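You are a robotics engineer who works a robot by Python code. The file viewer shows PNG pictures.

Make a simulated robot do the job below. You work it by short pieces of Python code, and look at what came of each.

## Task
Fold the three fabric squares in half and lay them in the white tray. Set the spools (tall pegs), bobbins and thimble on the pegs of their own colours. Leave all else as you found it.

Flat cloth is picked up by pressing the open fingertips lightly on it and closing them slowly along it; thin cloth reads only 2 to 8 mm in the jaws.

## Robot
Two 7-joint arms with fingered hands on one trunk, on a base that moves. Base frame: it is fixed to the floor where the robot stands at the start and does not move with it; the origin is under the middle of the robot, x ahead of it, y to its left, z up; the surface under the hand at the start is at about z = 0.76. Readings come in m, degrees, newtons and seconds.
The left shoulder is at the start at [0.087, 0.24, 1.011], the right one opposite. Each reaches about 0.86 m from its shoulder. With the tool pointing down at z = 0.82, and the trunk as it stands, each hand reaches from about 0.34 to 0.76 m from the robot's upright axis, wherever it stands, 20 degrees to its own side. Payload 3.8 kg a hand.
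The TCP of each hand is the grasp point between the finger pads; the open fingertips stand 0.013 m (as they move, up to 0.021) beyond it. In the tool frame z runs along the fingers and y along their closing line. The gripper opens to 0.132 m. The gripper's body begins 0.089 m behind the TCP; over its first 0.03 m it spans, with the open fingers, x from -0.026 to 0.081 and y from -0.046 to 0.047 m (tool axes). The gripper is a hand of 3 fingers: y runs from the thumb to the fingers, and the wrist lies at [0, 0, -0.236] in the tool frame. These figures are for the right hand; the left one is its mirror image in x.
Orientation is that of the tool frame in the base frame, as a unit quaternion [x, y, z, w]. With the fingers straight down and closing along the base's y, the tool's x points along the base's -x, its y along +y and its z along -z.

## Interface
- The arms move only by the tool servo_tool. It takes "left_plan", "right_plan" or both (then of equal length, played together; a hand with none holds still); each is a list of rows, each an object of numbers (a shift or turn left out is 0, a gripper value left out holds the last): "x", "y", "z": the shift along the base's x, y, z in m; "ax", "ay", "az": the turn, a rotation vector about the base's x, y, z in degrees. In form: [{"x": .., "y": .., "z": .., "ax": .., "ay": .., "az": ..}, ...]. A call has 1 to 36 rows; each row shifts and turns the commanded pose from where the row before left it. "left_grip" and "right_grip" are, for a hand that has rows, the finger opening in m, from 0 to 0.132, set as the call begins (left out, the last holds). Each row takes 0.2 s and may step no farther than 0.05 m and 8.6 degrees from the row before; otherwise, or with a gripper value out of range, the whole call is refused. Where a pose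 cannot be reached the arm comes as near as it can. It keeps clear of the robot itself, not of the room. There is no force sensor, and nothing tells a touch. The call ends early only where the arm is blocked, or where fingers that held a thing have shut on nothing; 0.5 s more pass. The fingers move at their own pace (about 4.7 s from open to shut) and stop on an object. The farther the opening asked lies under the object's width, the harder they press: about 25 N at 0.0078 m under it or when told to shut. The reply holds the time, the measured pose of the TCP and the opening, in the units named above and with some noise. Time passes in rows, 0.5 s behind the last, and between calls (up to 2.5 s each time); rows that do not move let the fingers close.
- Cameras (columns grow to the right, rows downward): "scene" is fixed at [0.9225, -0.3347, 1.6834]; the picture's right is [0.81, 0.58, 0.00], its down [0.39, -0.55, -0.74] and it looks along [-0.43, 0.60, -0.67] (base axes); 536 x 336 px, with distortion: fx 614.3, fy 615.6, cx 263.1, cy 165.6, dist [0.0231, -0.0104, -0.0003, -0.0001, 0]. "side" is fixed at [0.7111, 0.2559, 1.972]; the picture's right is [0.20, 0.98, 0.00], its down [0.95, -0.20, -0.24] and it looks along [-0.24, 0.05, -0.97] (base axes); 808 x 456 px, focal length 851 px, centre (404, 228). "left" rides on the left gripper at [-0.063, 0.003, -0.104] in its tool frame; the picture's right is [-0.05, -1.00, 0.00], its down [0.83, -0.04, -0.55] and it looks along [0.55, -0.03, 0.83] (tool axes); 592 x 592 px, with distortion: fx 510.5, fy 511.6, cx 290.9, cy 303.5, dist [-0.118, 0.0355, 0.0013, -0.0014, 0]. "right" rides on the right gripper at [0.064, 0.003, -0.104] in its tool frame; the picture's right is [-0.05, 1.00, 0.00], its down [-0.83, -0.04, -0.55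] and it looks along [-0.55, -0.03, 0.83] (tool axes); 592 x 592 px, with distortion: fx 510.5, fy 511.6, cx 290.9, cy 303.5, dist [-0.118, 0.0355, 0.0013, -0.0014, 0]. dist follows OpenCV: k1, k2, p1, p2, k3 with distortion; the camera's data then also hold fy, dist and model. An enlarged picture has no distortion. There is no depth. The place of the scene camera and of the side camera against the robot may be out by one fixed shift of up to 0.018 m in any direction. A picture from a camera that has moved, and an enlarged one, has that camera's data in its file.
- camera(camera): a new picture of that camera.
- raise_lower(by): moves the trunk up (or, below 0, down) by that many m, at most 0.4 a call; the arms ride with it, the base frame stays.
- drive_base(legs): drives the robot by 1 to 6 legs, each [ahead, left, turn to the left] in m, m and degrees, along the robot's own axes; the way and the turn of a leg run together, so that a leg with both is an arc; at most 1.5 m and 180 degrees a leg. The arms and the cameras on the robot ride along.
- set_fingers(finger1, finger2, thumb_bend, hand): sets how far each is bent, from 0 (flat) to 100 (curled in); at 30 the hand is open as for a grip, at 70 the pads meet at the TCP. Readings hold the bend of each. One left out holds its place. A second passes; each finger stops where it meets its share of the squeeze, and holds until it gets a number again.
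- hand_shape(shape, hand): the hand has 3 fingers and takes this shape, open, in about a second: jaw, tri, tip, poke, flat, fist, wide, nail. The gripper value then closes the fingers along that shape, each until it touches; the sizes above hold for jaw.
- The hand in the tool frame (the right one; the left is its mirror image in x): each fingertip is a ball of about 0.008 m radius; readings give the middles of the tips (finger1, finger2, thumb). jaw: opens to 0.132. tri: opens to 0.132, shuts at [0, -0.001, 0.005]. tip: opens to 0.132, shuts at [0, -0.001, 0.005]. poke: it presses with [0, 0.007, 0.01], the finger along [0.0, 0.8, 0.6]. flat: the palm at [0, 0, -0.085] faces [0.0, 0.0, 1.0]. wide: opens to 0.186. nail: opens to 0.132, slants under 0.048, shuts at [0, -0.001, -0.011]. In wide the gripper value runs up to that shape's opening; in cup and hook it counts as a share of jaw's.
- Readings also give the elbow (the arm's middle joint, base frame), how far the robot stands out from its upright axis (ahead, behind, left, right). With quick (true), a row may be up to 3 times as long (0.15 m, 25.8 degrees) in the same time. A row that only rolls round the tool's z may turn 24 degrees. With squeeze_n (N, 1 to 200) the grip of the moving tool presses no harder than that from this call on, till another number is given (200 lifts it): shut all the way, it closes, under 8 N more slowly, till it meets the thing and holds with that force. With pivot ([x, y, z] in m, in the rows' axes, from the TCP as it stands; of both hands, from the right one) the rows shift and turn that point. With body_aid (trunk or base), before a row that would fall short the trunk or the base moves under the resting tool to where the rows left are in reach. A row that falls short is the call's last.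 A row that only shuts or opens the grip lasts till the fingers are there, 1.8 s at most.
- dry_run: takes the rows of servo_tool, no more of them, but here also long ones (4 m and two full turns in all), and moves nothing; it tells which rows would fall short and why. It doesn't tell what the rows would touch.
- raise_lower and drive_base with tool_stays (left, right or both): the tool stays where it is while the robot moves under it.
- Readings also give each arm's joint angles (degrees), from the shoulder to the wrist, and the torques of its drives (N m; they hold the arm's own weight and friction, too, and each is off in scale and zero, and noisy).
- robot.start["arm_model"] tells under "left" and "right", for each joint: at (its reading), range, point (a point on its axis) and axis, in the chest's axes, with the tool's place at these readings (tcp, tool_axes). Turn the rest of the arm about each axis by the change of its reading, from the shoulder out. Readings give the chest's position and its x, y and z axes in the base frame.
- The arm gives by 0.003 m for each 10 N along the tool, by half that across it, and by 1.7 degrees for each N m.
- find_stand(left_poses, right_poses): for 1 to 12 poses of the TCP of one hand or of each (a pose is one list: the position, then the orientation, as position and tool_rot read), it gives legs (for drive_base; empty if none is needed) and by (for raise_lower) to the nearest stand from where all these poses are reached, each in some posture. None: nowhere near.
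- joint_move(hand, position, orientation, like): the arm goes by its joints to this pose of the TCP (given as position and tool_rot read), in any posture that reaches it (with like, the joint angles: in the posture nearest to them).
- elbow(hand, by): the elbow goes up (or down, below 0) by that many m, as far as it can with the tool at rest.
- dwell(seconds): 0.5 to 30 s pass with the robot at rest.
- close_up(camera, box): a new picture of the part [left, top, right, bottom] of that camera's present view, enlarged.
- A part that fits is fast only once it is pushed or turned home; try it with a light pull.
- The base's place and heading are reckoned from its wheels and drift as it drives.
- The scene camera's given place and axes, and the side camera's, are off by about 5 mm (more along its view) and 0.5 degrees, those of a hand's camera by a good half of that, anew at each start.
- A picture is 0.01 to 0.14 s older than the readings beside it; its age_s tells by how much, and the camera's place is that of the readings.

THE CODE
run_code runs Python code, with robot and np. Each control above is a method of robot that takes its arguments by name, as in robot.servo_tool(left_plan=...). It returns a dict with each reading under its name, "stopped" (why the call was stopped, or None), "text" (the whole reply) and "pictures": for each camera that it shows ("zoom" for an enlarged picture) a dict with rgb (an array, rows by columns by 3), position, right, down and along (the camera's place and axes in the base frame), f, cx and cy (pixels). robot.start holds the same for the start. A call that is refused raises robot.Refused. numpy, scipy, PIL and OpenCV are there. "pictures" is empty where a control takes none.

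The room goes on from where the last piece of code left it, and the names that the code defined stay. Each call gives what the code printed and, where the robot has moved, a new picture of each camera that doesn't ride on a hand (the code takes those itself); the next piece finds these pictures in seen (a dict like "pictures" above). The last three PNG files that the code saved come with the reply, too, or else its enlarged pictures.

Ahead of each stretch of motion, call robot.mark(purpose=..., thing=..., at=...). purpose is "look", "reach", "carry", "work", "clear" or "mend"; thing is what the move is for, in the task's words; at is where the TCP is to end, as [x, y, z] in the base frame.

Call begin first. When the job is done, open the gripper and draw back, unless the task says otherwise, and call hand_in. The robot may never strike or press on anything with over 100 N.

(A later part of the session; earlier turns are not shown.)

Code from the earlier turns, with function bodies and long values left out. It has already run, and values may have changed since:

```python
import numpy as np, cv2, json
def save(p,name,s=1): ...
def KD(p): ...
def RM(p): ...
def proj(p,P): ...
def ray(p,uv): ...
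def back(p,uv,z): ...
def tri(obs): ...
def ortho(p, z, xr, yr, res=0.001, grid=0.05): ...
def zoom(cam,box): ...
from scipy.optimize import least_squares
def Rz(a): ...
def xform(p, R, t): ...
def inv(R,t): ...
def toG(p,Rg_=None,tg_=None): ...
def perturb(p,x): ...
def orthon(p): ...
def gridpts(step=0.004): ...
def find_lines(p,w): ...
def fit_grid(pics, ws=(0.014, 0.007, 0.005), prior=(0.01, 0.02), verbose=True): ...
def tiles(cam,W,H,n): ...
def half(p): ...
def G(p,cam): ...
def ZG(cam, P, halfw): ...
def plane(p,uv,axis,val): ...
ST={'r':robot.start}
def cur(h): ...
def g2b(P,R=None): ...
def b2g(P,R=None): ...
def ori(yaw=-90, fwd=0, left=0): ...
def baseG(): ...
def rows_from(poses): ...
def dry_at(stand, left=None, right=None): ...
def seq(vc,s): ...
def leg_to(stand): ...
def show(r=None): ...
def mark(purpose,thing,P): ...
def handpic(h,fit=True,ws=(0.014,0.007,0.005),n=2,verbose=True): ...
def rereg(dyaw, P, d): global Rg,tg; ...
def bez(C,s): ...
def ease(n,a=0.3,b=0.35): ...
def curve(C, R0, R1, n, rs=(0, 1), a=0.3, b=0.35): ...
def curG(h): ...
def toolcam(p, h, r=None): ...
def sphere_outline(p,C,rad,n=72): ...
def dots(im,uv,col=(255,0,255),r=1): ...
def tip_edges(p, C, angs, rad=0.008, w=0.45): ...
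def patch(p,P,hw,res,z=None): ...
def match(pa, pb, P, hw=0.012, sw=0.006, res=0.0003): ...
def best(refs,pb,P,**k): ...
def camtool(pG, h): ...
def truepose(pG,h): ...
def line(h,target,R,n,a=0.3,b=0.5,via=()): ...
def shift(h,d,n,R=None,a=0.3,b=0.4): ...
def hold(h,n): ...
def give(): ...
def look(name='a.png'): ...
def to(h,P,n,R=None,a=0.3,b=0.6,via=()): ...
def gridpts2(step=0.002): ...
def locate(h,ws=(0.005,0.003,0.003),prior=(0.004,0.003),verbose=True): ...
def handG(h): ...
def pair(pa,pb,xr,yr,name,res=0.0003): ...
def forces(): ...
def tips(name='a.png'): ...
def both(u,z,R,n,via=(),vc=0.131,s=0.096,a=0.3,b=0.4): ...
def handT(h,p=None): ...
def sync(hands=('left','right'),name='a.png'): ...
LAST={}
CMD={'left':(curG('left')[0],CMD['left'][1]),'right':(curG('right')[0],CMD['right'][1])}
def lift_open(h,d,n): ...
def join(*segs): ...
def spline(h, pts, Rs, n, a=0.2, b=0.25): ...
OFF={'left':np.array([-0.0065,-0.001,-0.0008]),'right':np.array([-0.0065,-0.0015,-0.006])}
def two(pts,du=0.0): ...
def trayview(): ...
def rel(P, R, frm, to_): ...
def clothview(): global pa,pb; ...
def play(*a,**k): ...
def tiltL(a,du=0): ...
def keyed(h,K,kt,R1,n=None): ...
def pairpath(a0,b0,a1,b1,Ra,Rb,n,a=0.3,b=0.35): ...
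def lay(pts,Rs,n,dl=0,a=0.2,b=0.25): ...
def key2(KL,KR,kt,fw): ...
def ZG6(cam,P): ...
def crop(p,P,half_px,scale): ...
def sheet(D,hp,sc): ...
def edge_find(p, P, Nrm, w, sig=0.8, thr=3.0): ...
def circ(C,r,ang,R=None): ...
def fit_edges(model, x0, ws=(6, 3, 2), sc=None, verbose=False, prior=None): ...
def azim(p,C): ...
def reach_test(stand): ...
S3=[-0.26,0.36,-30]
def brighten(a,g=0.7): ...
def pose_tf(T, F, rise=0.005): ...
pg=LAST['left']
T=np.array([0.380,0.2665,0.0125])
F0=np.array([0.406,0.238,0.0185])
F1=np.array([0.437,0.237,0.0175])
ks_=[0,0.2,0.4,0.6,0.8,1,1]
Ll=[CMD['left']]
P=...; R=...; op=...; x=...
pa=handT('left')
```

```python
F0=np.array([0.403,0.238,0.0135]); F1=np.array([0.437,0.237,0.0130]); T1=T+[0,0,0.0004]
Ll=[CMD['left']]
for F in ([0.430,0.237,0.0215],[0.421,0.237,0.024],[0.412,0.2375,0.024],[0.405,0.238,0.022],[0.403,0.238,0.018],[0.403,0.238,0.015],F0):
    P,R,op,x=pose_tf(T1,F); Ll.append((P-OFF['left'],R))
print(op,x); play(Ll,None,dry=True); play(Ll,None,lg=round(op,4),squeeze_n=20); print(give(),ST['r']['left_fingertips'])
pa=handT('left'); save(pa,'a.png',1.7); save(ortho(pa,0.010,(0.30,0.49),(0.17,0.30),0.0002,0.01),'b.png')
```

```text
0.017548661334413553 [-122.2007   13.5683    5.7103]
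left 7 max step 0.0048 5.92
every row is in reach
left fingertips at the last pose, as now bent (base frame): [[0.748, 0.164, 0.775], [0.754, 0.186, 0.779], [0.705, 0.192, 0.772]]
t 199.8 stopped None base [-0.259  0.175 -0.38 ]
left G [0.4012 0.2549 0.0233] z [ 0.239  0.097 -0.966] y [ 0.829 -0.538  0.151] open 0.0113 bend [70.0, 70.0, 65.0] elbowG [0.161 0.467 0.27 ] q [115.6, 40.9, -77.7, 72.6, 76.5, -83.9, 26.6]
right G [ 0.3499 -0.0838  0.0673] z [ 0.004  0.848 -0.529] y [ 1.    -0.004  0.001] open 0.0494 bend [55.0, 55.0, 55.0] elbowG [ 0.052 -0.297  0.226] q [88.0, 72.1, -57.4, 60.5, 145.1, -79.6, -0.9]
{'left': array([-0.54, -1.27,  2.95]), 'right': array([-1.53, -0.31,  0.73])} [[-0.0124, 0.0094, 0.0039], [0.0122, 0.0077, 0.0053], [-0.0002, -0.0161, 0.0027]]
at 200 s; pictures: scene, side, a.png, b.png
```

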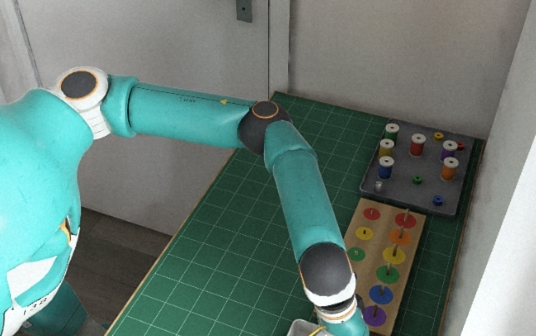

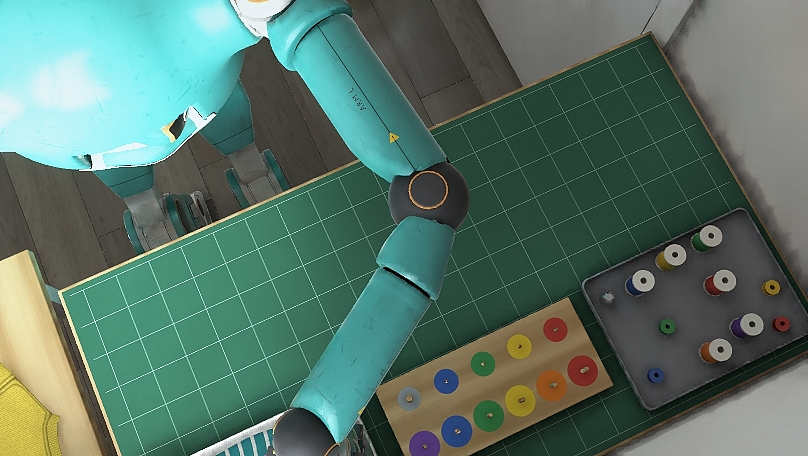

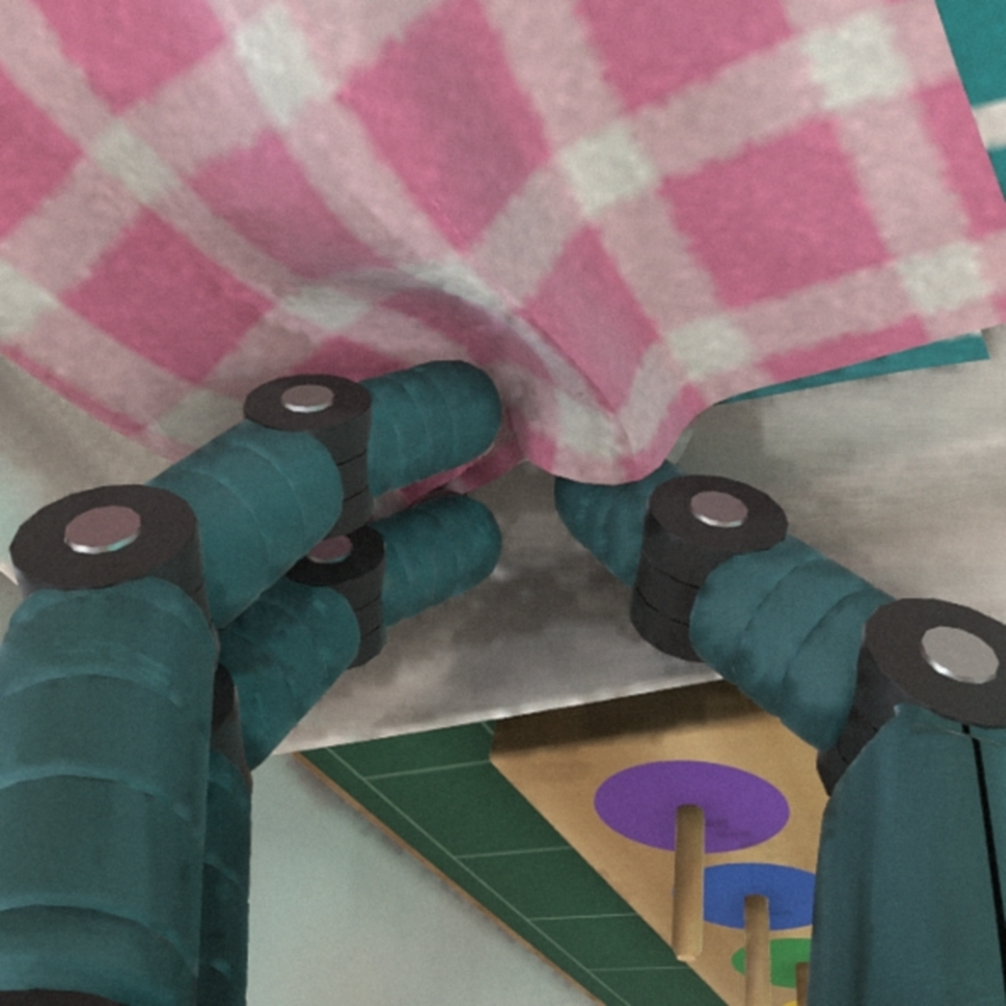

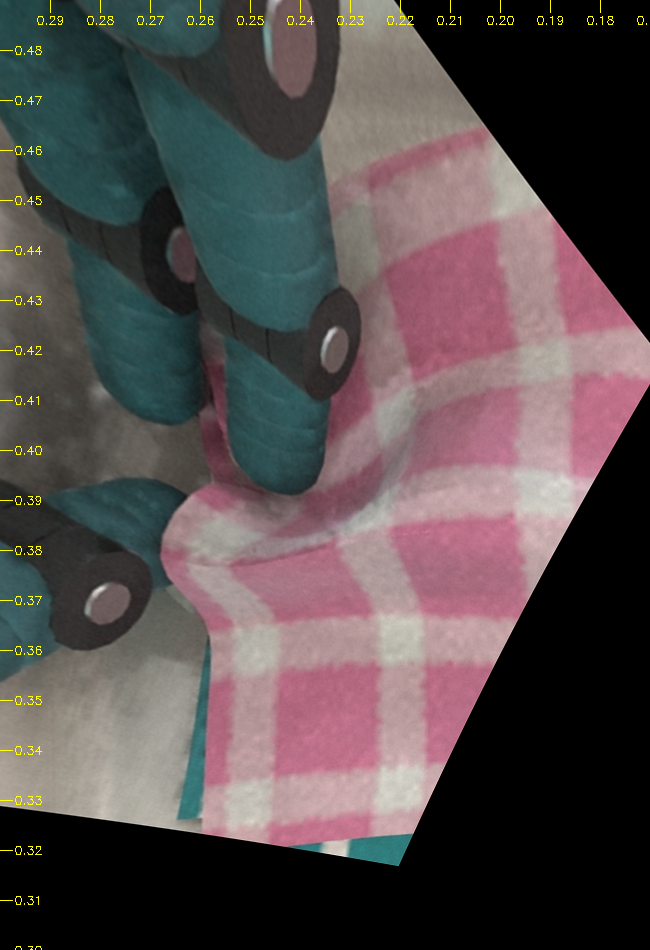

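```python
R2=ori(-92,6,1)
Ll=spline('left',[[0.394,0.259,0.034],[0.389,0.253,0.050],[0.383,0.245,0.050]],[(0.3,CMD['left'][1]),(1,R2)],10,a=0.3,b=0.35)
play(Ll,None,dry=True); play(Ll,None,lg=0.032); print(give())
pa=handT('left'); save(pa,'a.png',1.7); save(ortho(pa,0.012,(0.30,0.49),(0.17,0.30),0.0002,0.01),'b.png'); save(ZG('side',[0.34,0.24,0.02],0.07),'c.png',1.4)
```

```text
left 10 max step 0.0058 5.92
every row is in reach
left fingertips at the last pose, as now bent (base frame): [[0.734, 0.158, 0.806], [0.728, 0.181, 0.806], [0.707, 0.165, 0.805]]
t 202.1 stopped None base [-0.259  0.175 -0.38 ]
left G [0.3906 0.2442 0.051 ] z [ 0.1    0.021 -0.995] y [ 0.994 -0.036  0.099] open 0.0319 bend [60.0, 60.0, 60.0] elbowG [0.161 0.457 0.277] q [116.6, 39.3, -72.6, 65.7, 84.5, -89.3, 50.4]
right G [ 0.3501 -0.0838  0.0671] z [ 0.004  0.848 -0.529] y [ 1.    -0.004  0.001] open 0.0494 bend [55.0, 55.0, 55.0] elbowG [ 0.052 -0.297  0.227] q [87.9, 71.9, -57.4, 60.4, 145.1, -79.6, -1.1]
{'left': array([-0.39, -0.29, -0.5 ]), 'right': array([-1.34, -0.36,  0.53])}
at 202 s; pictures: scene, side, a.png, b.png, c.png
```

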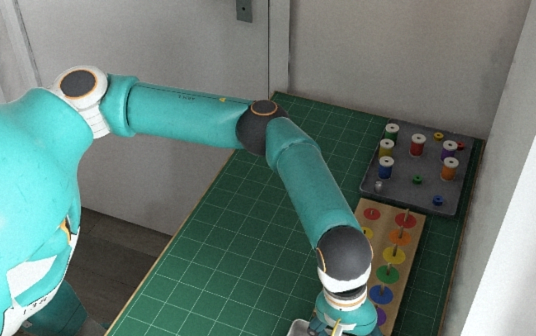

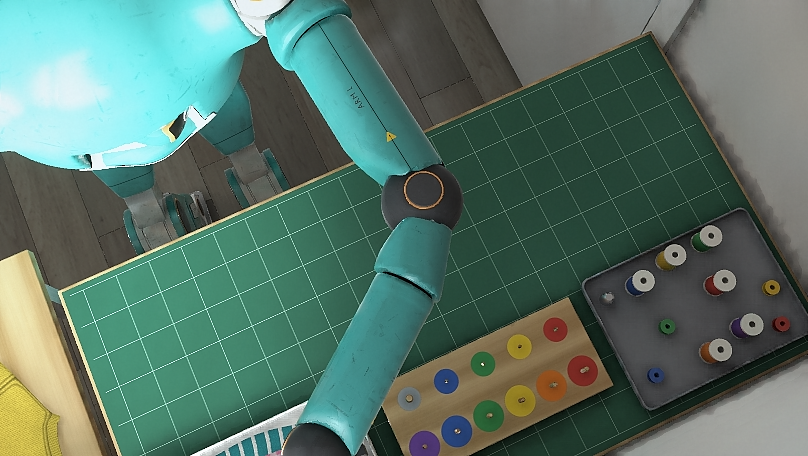

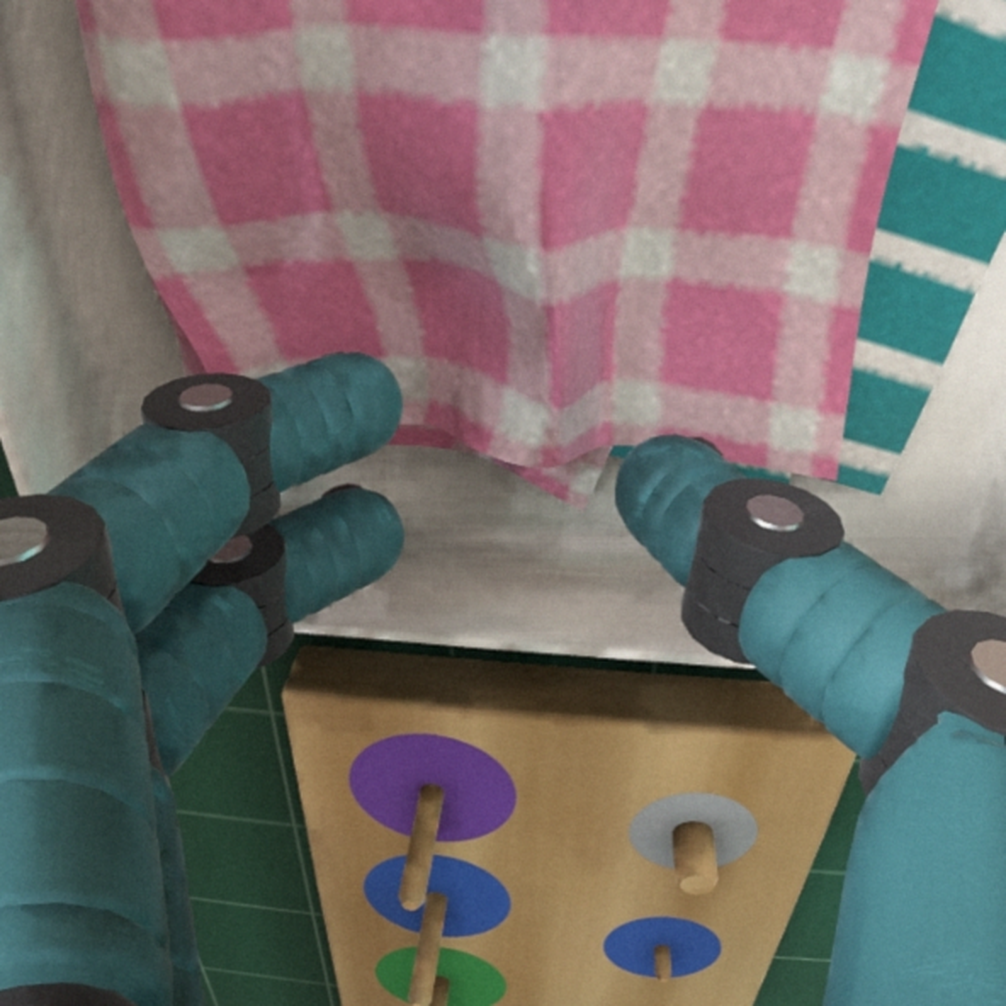

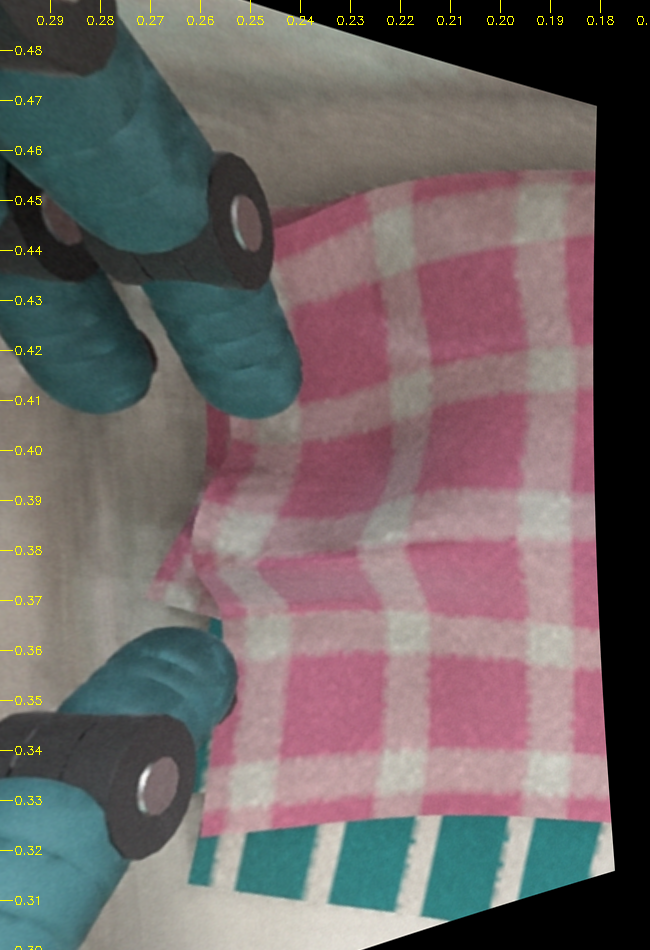

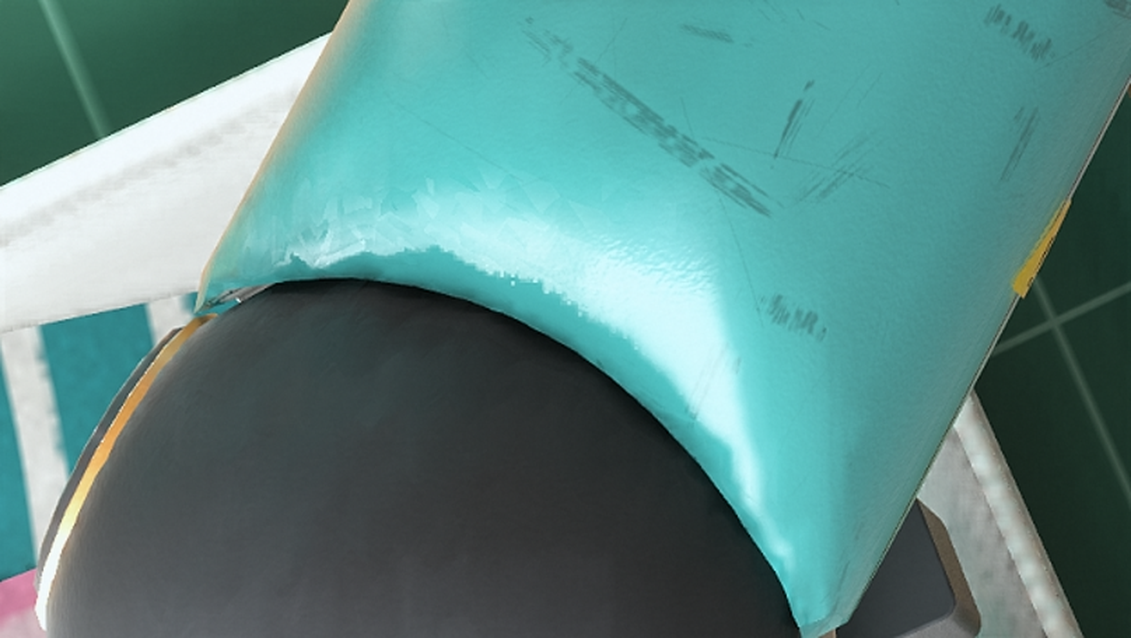

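```python
R2=ori(-92,4,0.6)
play(line('left',[0.380,0.2405,0.0243],R2,5,a=0.2,b=0.6,via=[[0.380,0.2405,0.04]]),None,quiet=True); print(give())
pl=CMD['left'][0]
play([(pl+[0.006*k,0,0],R2) for k in (0,0.3,0.6,0.9,1,1)],None,lg=0.014,squeeze_n=7.5); print(give())
pa=handT('left'); save(pa,'a.png',1.7)
```

```text
{'left': array([-0.92, -0.82,  0.2 ]), 'right': array([-1.24, -0.38,  0.53])}
t 205.1 stopped None base [-0.259  0.175 -0.38 ]
left G [0.3937 0.2397 0.0256] z [ 0.068  0.007 -0.998] y [ 0.997 -0.034  0.068] open 0.0101 bend [69.0, 69.0, 67.0] elbowG [0.163 0.446 0.262] q [114.6, 36.8, -72.4, 61.2, 84.4, -88.0, 47.8]
right G [ 0.3501 -0.0838  0.0671] z [ 0.004  0.848 -0.529] y [ 1.    -0.004  0.001] open 0.0494 bend [55.0, 55.0, 55.0] elbowG [ 0.052 -0.297  0.227] q [87.9, 71.9, -57.4, 60.4, 145.1, -79.6, -1.1]
{'left': array([-0.33, -0.3 , -0.2 ]), 'right': array([-1.34, -0.36,  0.53])}
at 206 s; pictures: scene, side, a.png
```

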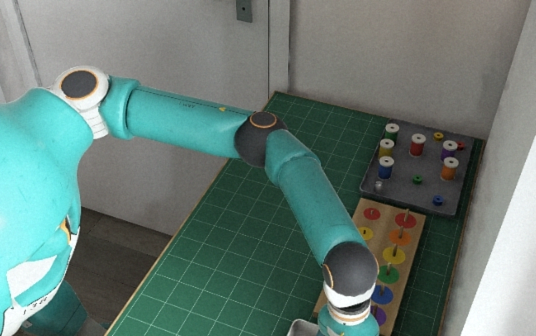

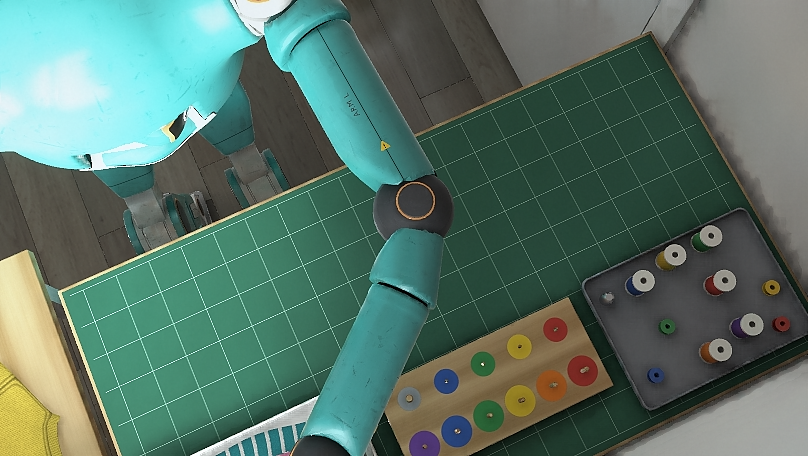

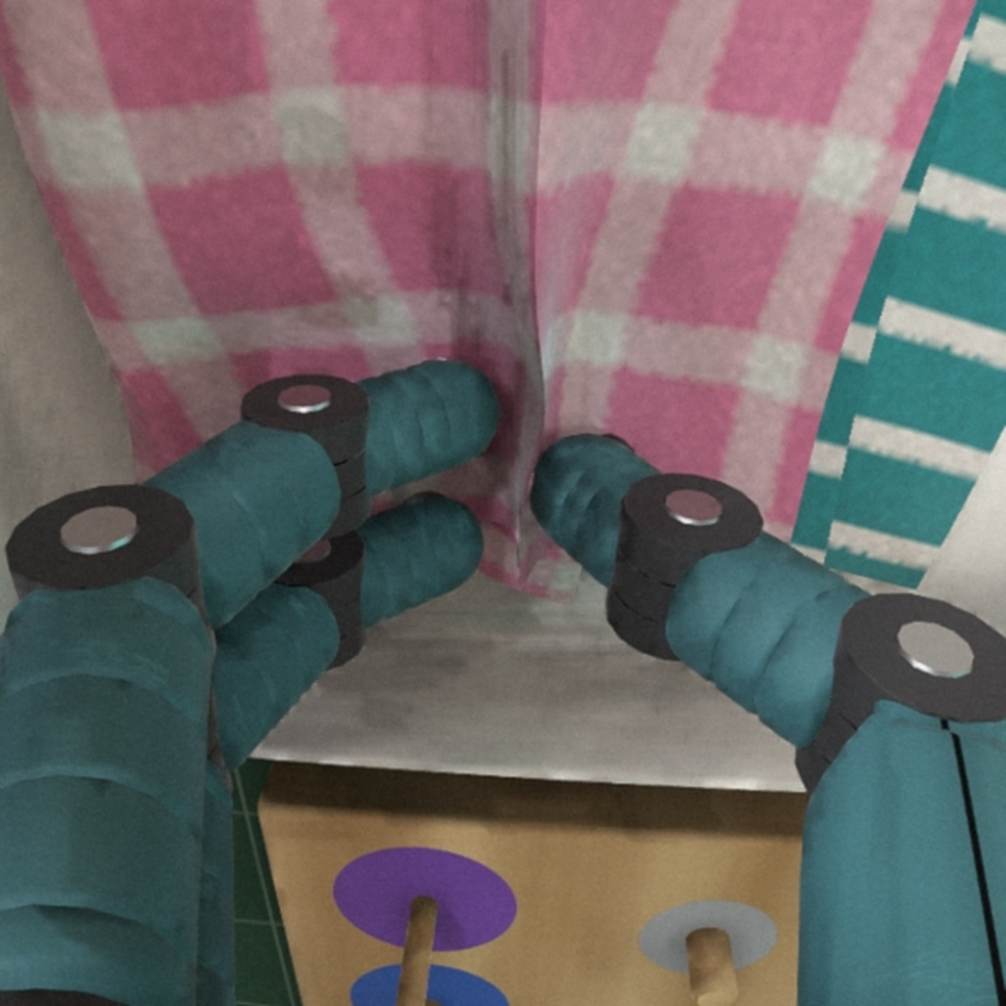

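```python
pl=CMD['left'][0]
play([(pl+[0,0,0.0008*k],R2) for k in (0,0.3,0.6,1,1,1)],None,lg=0.002,squeeze_n=8,quiet=True); print(ST['r']['left_opening'])
Ll=spline('left',[[0.388,0.241,0.032],[0.398,0.2425,0.039],[0.412,0.244,0.035]],[(1,ori(-92,10,0.6))],9,a=0.4,b=0.4)
play(Ll,None); print(give())
pa=handT('left'); save(pa,'a.png',1.7); save(ortho(pa,0.011,(0.30,0.49),(0.17,0.30),0.0002,0.01),'b.png')
```

```text
0.0035
t 209.6 stopped None base [-0.259  0.175 -0.38 ]
left G [0.4188 0.2428 0.0362] z [ 0.174  0.015 -0.985] y [ 0.984 -0.038  0.173] open 0.0035 bend [71.0, 71.0, 69.0] elbowG [0.163 0.447 0.27 ] q [116.3, 37.5, -74.4, 61.5, 81.6, -84.0, 48.2]
right G [ 0.3502 -0.0839  0.0672] z [ 0.004  0.848 -0.529] y [ 1.    -0.004  0.001] open 0.0494 bend [55.0, 55.0, 55.0] elbowG [ 0.052 -0.297  0.227] q [88.0, 72.0, -57.4, 60.5, 145.2, -79.6, -1.0]
{'left': array([-1.18, -0.71, -0.3 ]), 'right': array([-1.24, -0.38,  0.63])}
at 210 s; pictures: scene, side, a.png, b.png
```

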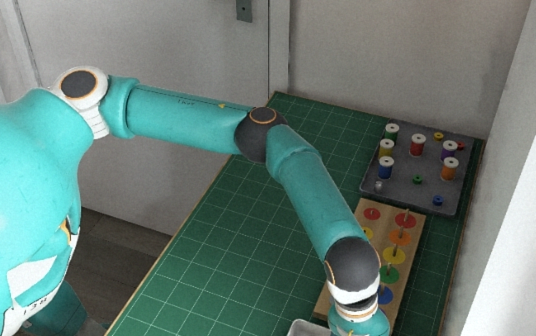

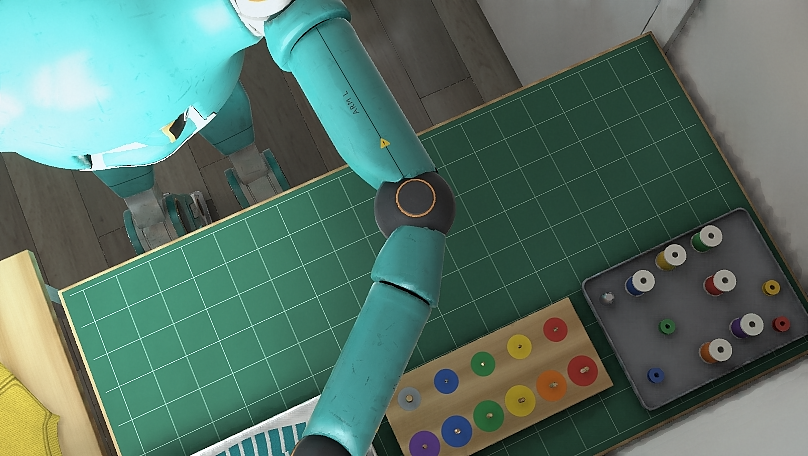

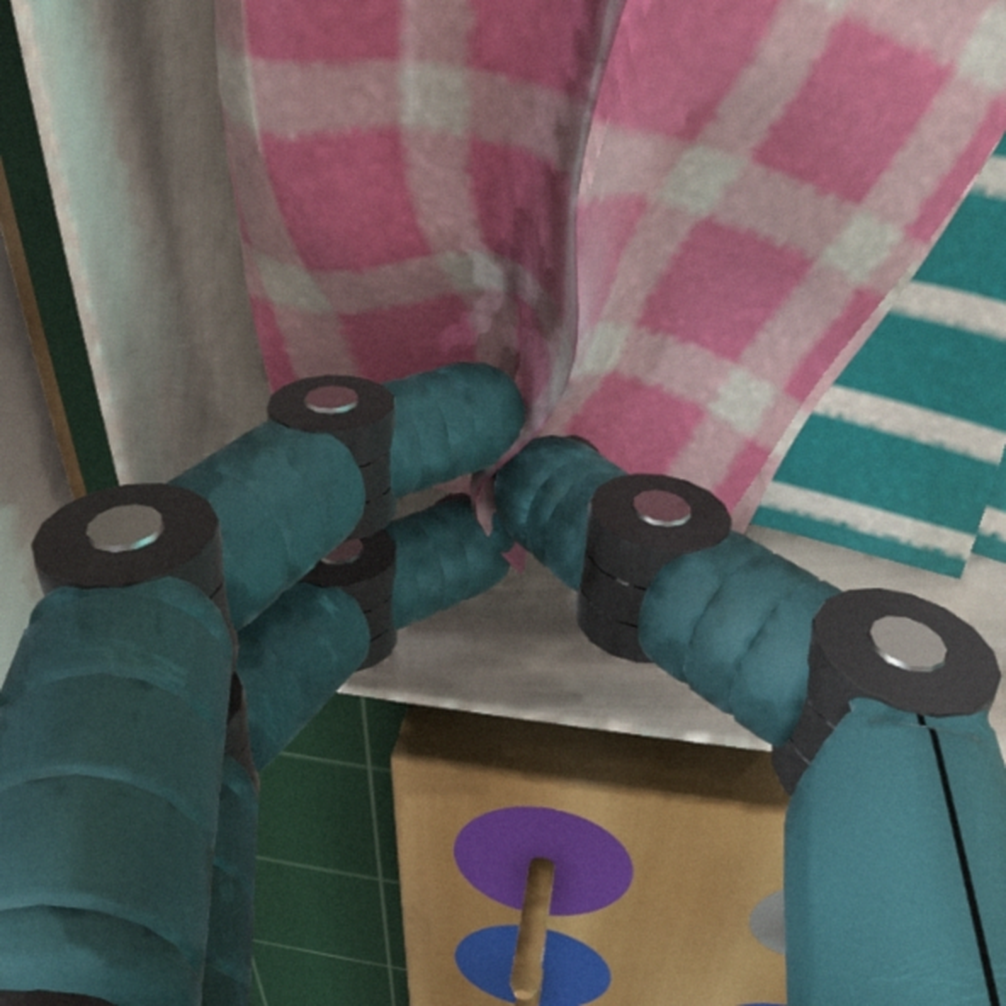

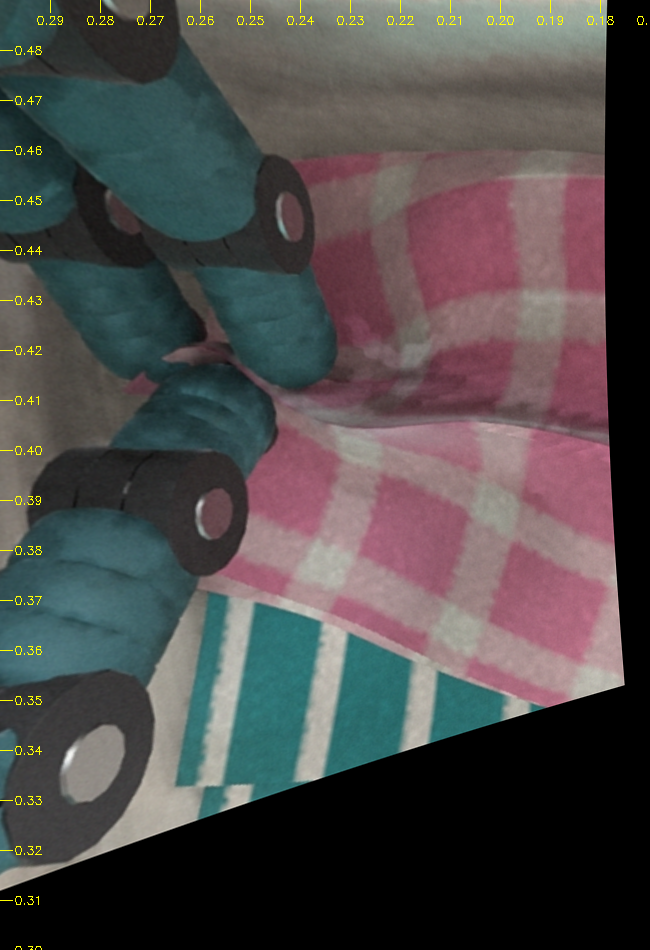

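```python
Ll=spline('left',[[0.422,0.244,0.0325],[0.430,0.244,0.0285]],[(1,ori(-92,20,0.6))],4,a=0.3,b=0.4)
play(Ll,None,quiet=True); print(give())
mark('clear','pink fabric square',[0.36,0.24,0.10])
pl,Rl=CMD['left']
play([(pl+np.array([0.005,0,0.002])*k,Rl) for k in (0,0.3,0.7,1,1)],None,lg=0.018); print(give())
pa=handT('left'); save(pa,'a.png',1.7)
```

```text
{'left': array([-0.84, -0.87, -0.1 ]), 'right': array([-1.34, -0.36,  0.53])}
t 211.8 stopped None base [-0.259  0.175 -0.38 ]
left G [0.4419 0.2431 0.0318] z [ 0.343  0.012 -0.939] y [ 0.939 -0.039  0.342] open 0.0176 bend [65.0, 65.0, 64.0] elbowG [0.161 0.462 0.265] q [114.9, 39.8, -75.7, 67.9, 73.1, -76.8, 53.9]
right G [ 0.3501 -0.0838  0.0672] z [ 0.004  0.848 -0.529] y [ 1.    -0.004  0.001] open 0.0494 bend [55.0, 55.0, 55.0] elbowG [ 0.052 -0.297  0.227] q [88.0, 72.0, -57.4, 60.5, 145.2, -79.6, -1.0]
{'left': array([-1.11, -0.42, -0.2 ]), 'right': array([-1.34, -0.36,  0.63])}
at 212 s; pictures: scene, side, a.png
```

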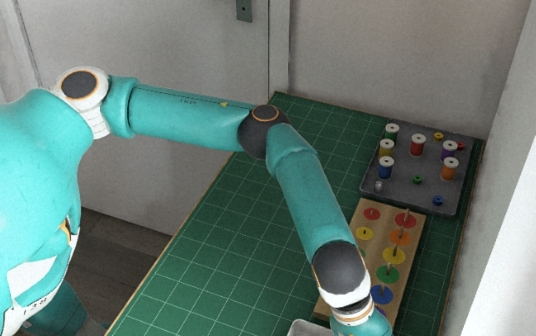

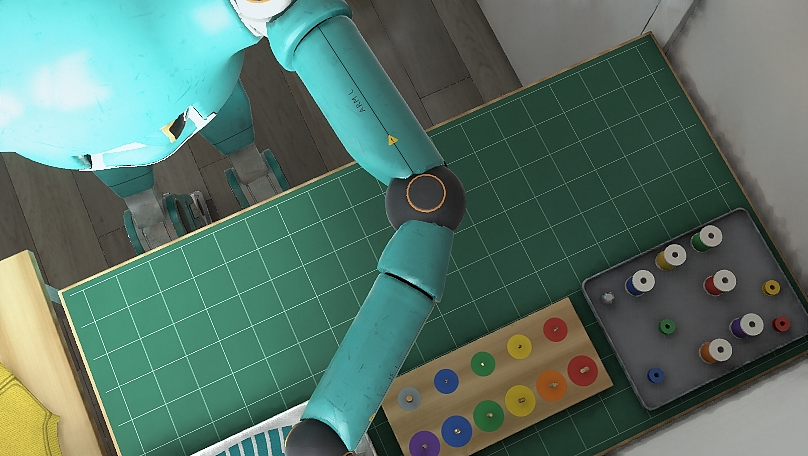

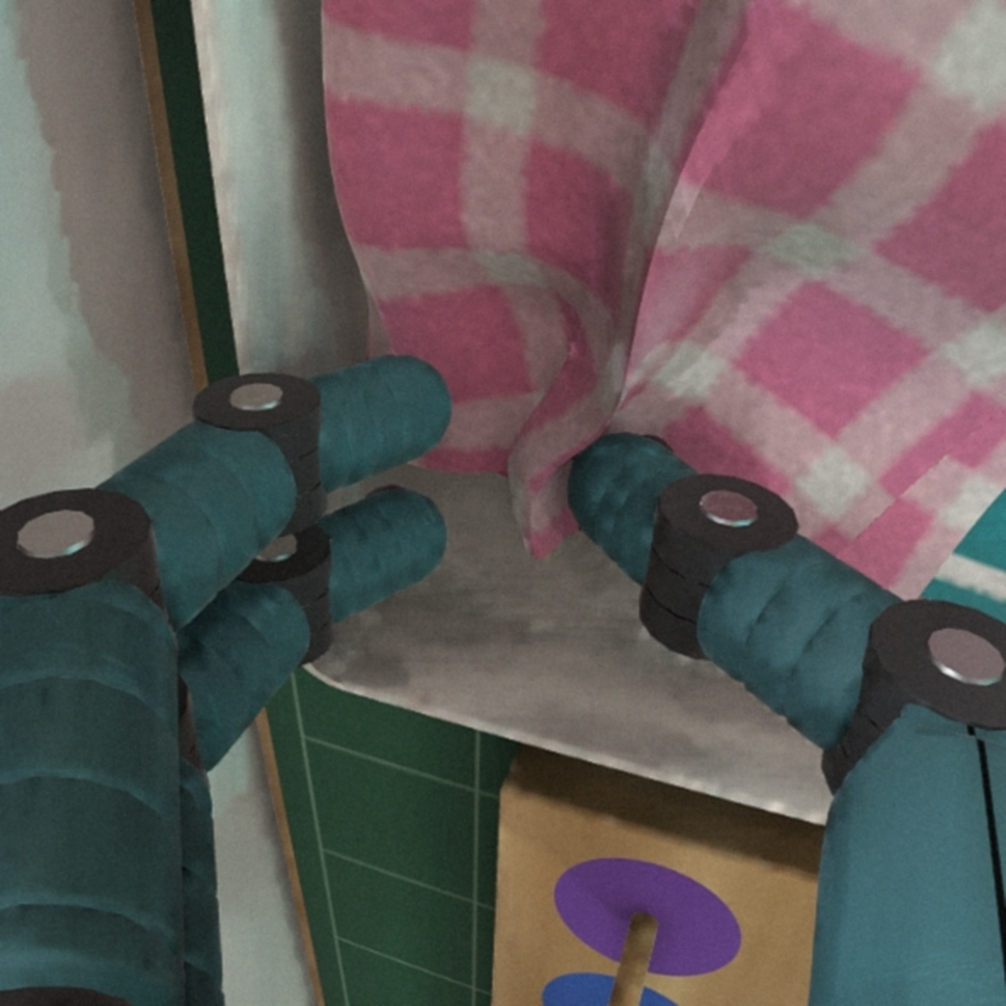

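```python
Ll=spline('left',[[0.428,0.244,0.0305],[0.424,0.244,0.040],[0.415,0.246,0.075],[0.395,0.25,0.12]],[(1,ori(-90,10,0.6))],10,a=0.6,b=0.3)
play(Ll,None,lg=0.036); print(give())
pa=handT('left'); save(pa,'a.png',1.7); save(ortho(pa,0.012,(0.28,0.49),(0.14,0.30),0.00022,0.01),'b.png'); save(handT('right',zoom('right',[140,0,592,200])),'c.png',1.6)
```

```text
t 214.2 stopped None base [-0.259  0.175 -0.38 ]
left G [0.4026 0.2484 0.1213] z [ 0.176  0.01  -0.984] y [0.984 0.    0.176] open 0.0365 bend [59.0, 59.0, 58.0] elbowG [0.158 0.463 0.313] q [122.5, 41.9, -71.2, 66.5, 85.4, -91.9, 52.0]
right G [ 0.3502 -0.0839  0.0672] z [ 0.004  0.848 -0.529] y [ 1.    -0.004  0.001] open 0.0494 bend [55.0, 55.0, 55.0] elbowG [ 0.052 -0.297  0.227] q [88.0, 72.1, -57.4, 60.5, 145.2, -79.6, -1.0]
{'left': array([-0.43, -1.09, -0.2 ]), 'right': array([-1.24, -0.38,  0.63])}
at 214 s; pictures: scene, side, a.png, b.png, c.png
```

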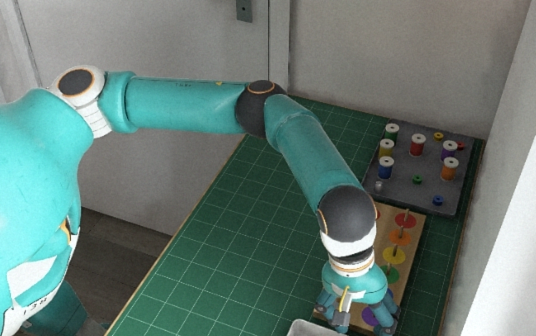

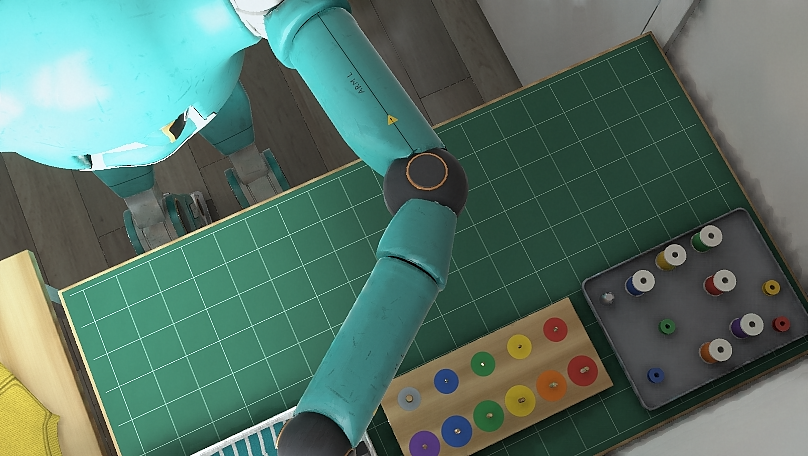

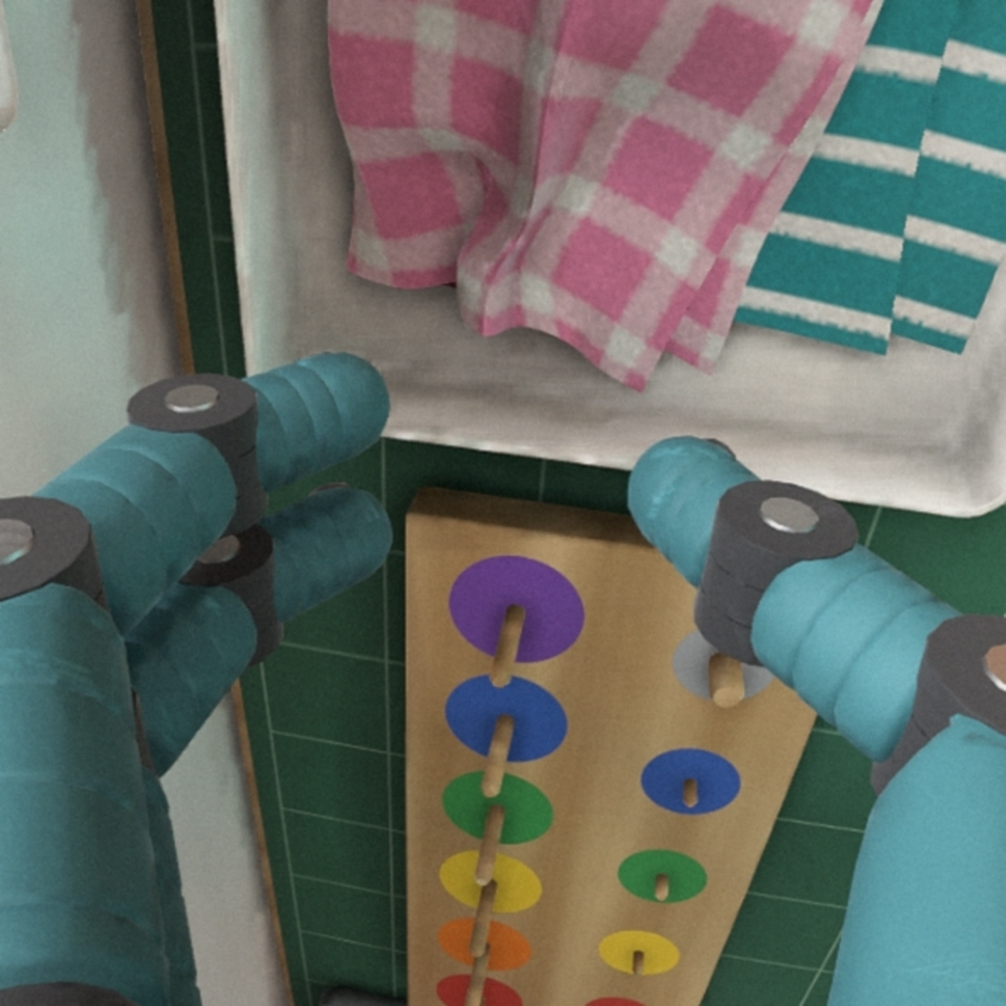

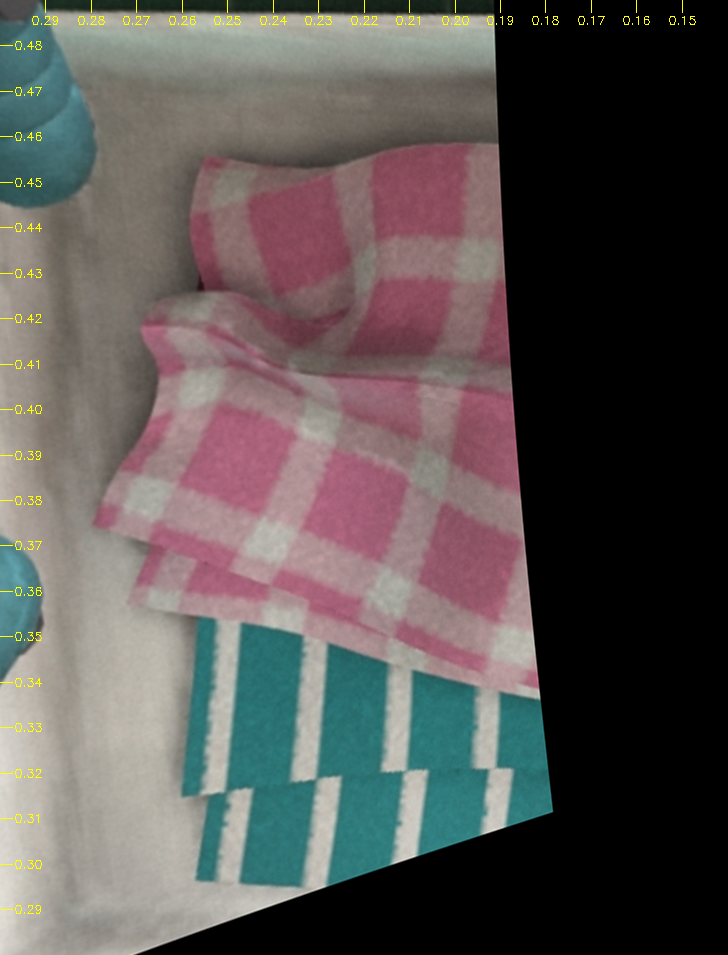

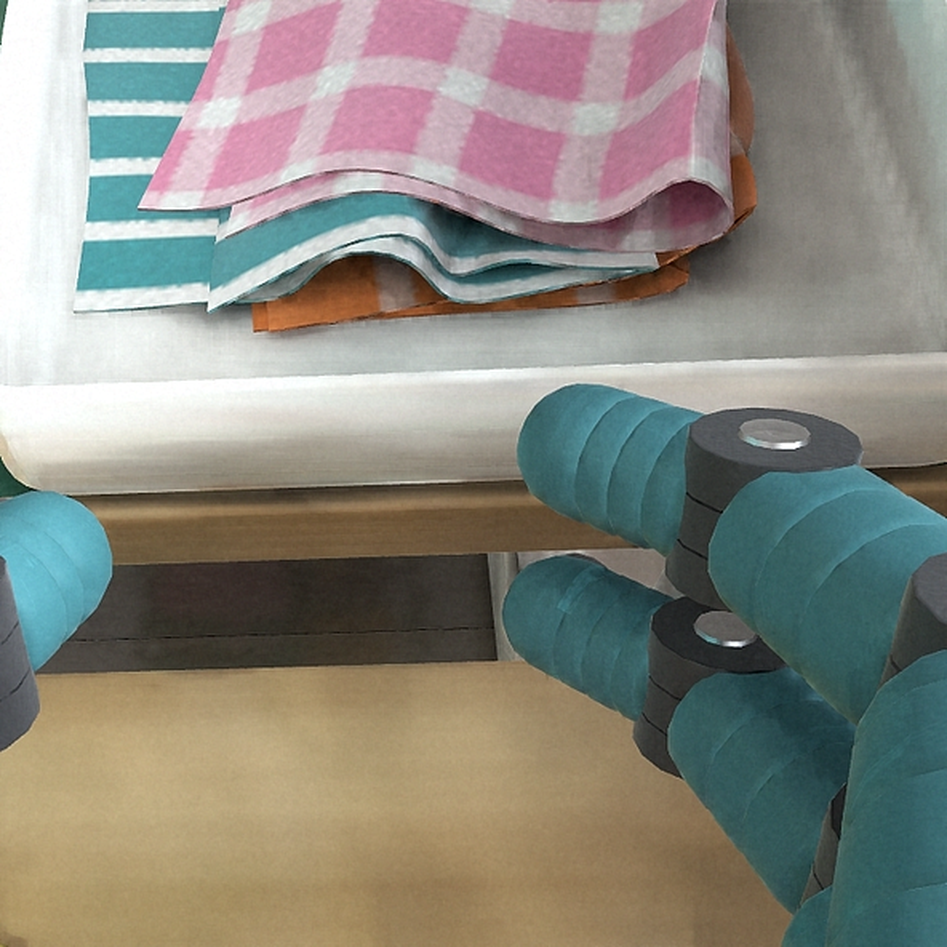

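```python
mark('reach','spools',[0.376,0.819,0.04])
OFF['left']=np.array([-0.0075,-0.001,-0.001])
Snow=list(baseG()); tl=rel([0.335,0.56,0.15],ori(-100,0,0.5),S3,Snow)
Ll=spline('left',[[0.34,0.38,0.145],[0.26,0.52,0.15],tl[0]],[(1,tl[1])],16,a=0.3,b=0.3)
Lr=spline('right',[[0.34,-0.06,0.11],[0.325,0.06,0.16],[0.31,0.205,0.18]],[(0.85,ori(-90,10)),(1,ori(-90,10))],16,a=0.5,b=0.3)
print([round(float(np.linalg.norm((a[0]-b[0])[:2])),3) for a,b in zip(Ll,Lr)])
play(Ll,Lr,dry=True); play(Ll,Lr,lg=0.040); print(give())
pr4=handT('right'); save(pr4,'a.png',1.6); save(ortho(pr4,0.016,(0.27,0.49),(-0.04,0.30),0.0003,0.02),'b.png'); save(ZG('side',[0.34,0.2,0.02],0.12),'c.png',1.3)
```

```text
[0.337, 0.341, 0.354, 0.372, 0.393, 0.41, 0.422, 0.429, 0.435, 0.439, 0.444, 0.448, 0.452, 0.456, 0.46, 0.462, 0.463]
left 16 max step 0.0372 1.76
right 16 max step 0.0296 6.09
every row is in reach
left fingertips at the last pose, as now bent (base frame): [[0.442, 0.511, 0.904], [0.429, 0.531, 0.904], [0.391, 0.492, 0.905]]
right fingertips at the last pose, as now bent (base frame): [[0.688, 0.133, 0.946], [0.693, 0.11, 0.946], [0.626, 0.106, 0.935]]
t 217.9 stopped None base [-0.259  0.175 -0.38 ]
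left G [0.1666 0.6437 0.1506] z [-0.005  0.015 -1.   ] y [0.943 0.333 0.   ] open 0.0401 bend [58.0, 58.0, 57.0] elbowG [-0.12   0.719  0.366] q [104.1, 114.8, -66.1, 107.2, 107.8, -92.9, 40.0]
right G [0.3154 0.2064 0.1868] z [ 0.169  0.002 -0.986] y [ 0.986 -0.001  0.169] open 0.0494 bend [55.0, 55.0, 55.0] elbowG [ 0.144 -0.06   0.382] q [137.0, 35.8, -79.3, 74.7, 98.5, -92.0, 68.6]
{'left': array([-0.51, -0.76, -0.4 ]), 'right': array([-1.04, -0.07,  0.23])}
at 218 s; pictures: scene, side, a.png, b.png, c.png
```

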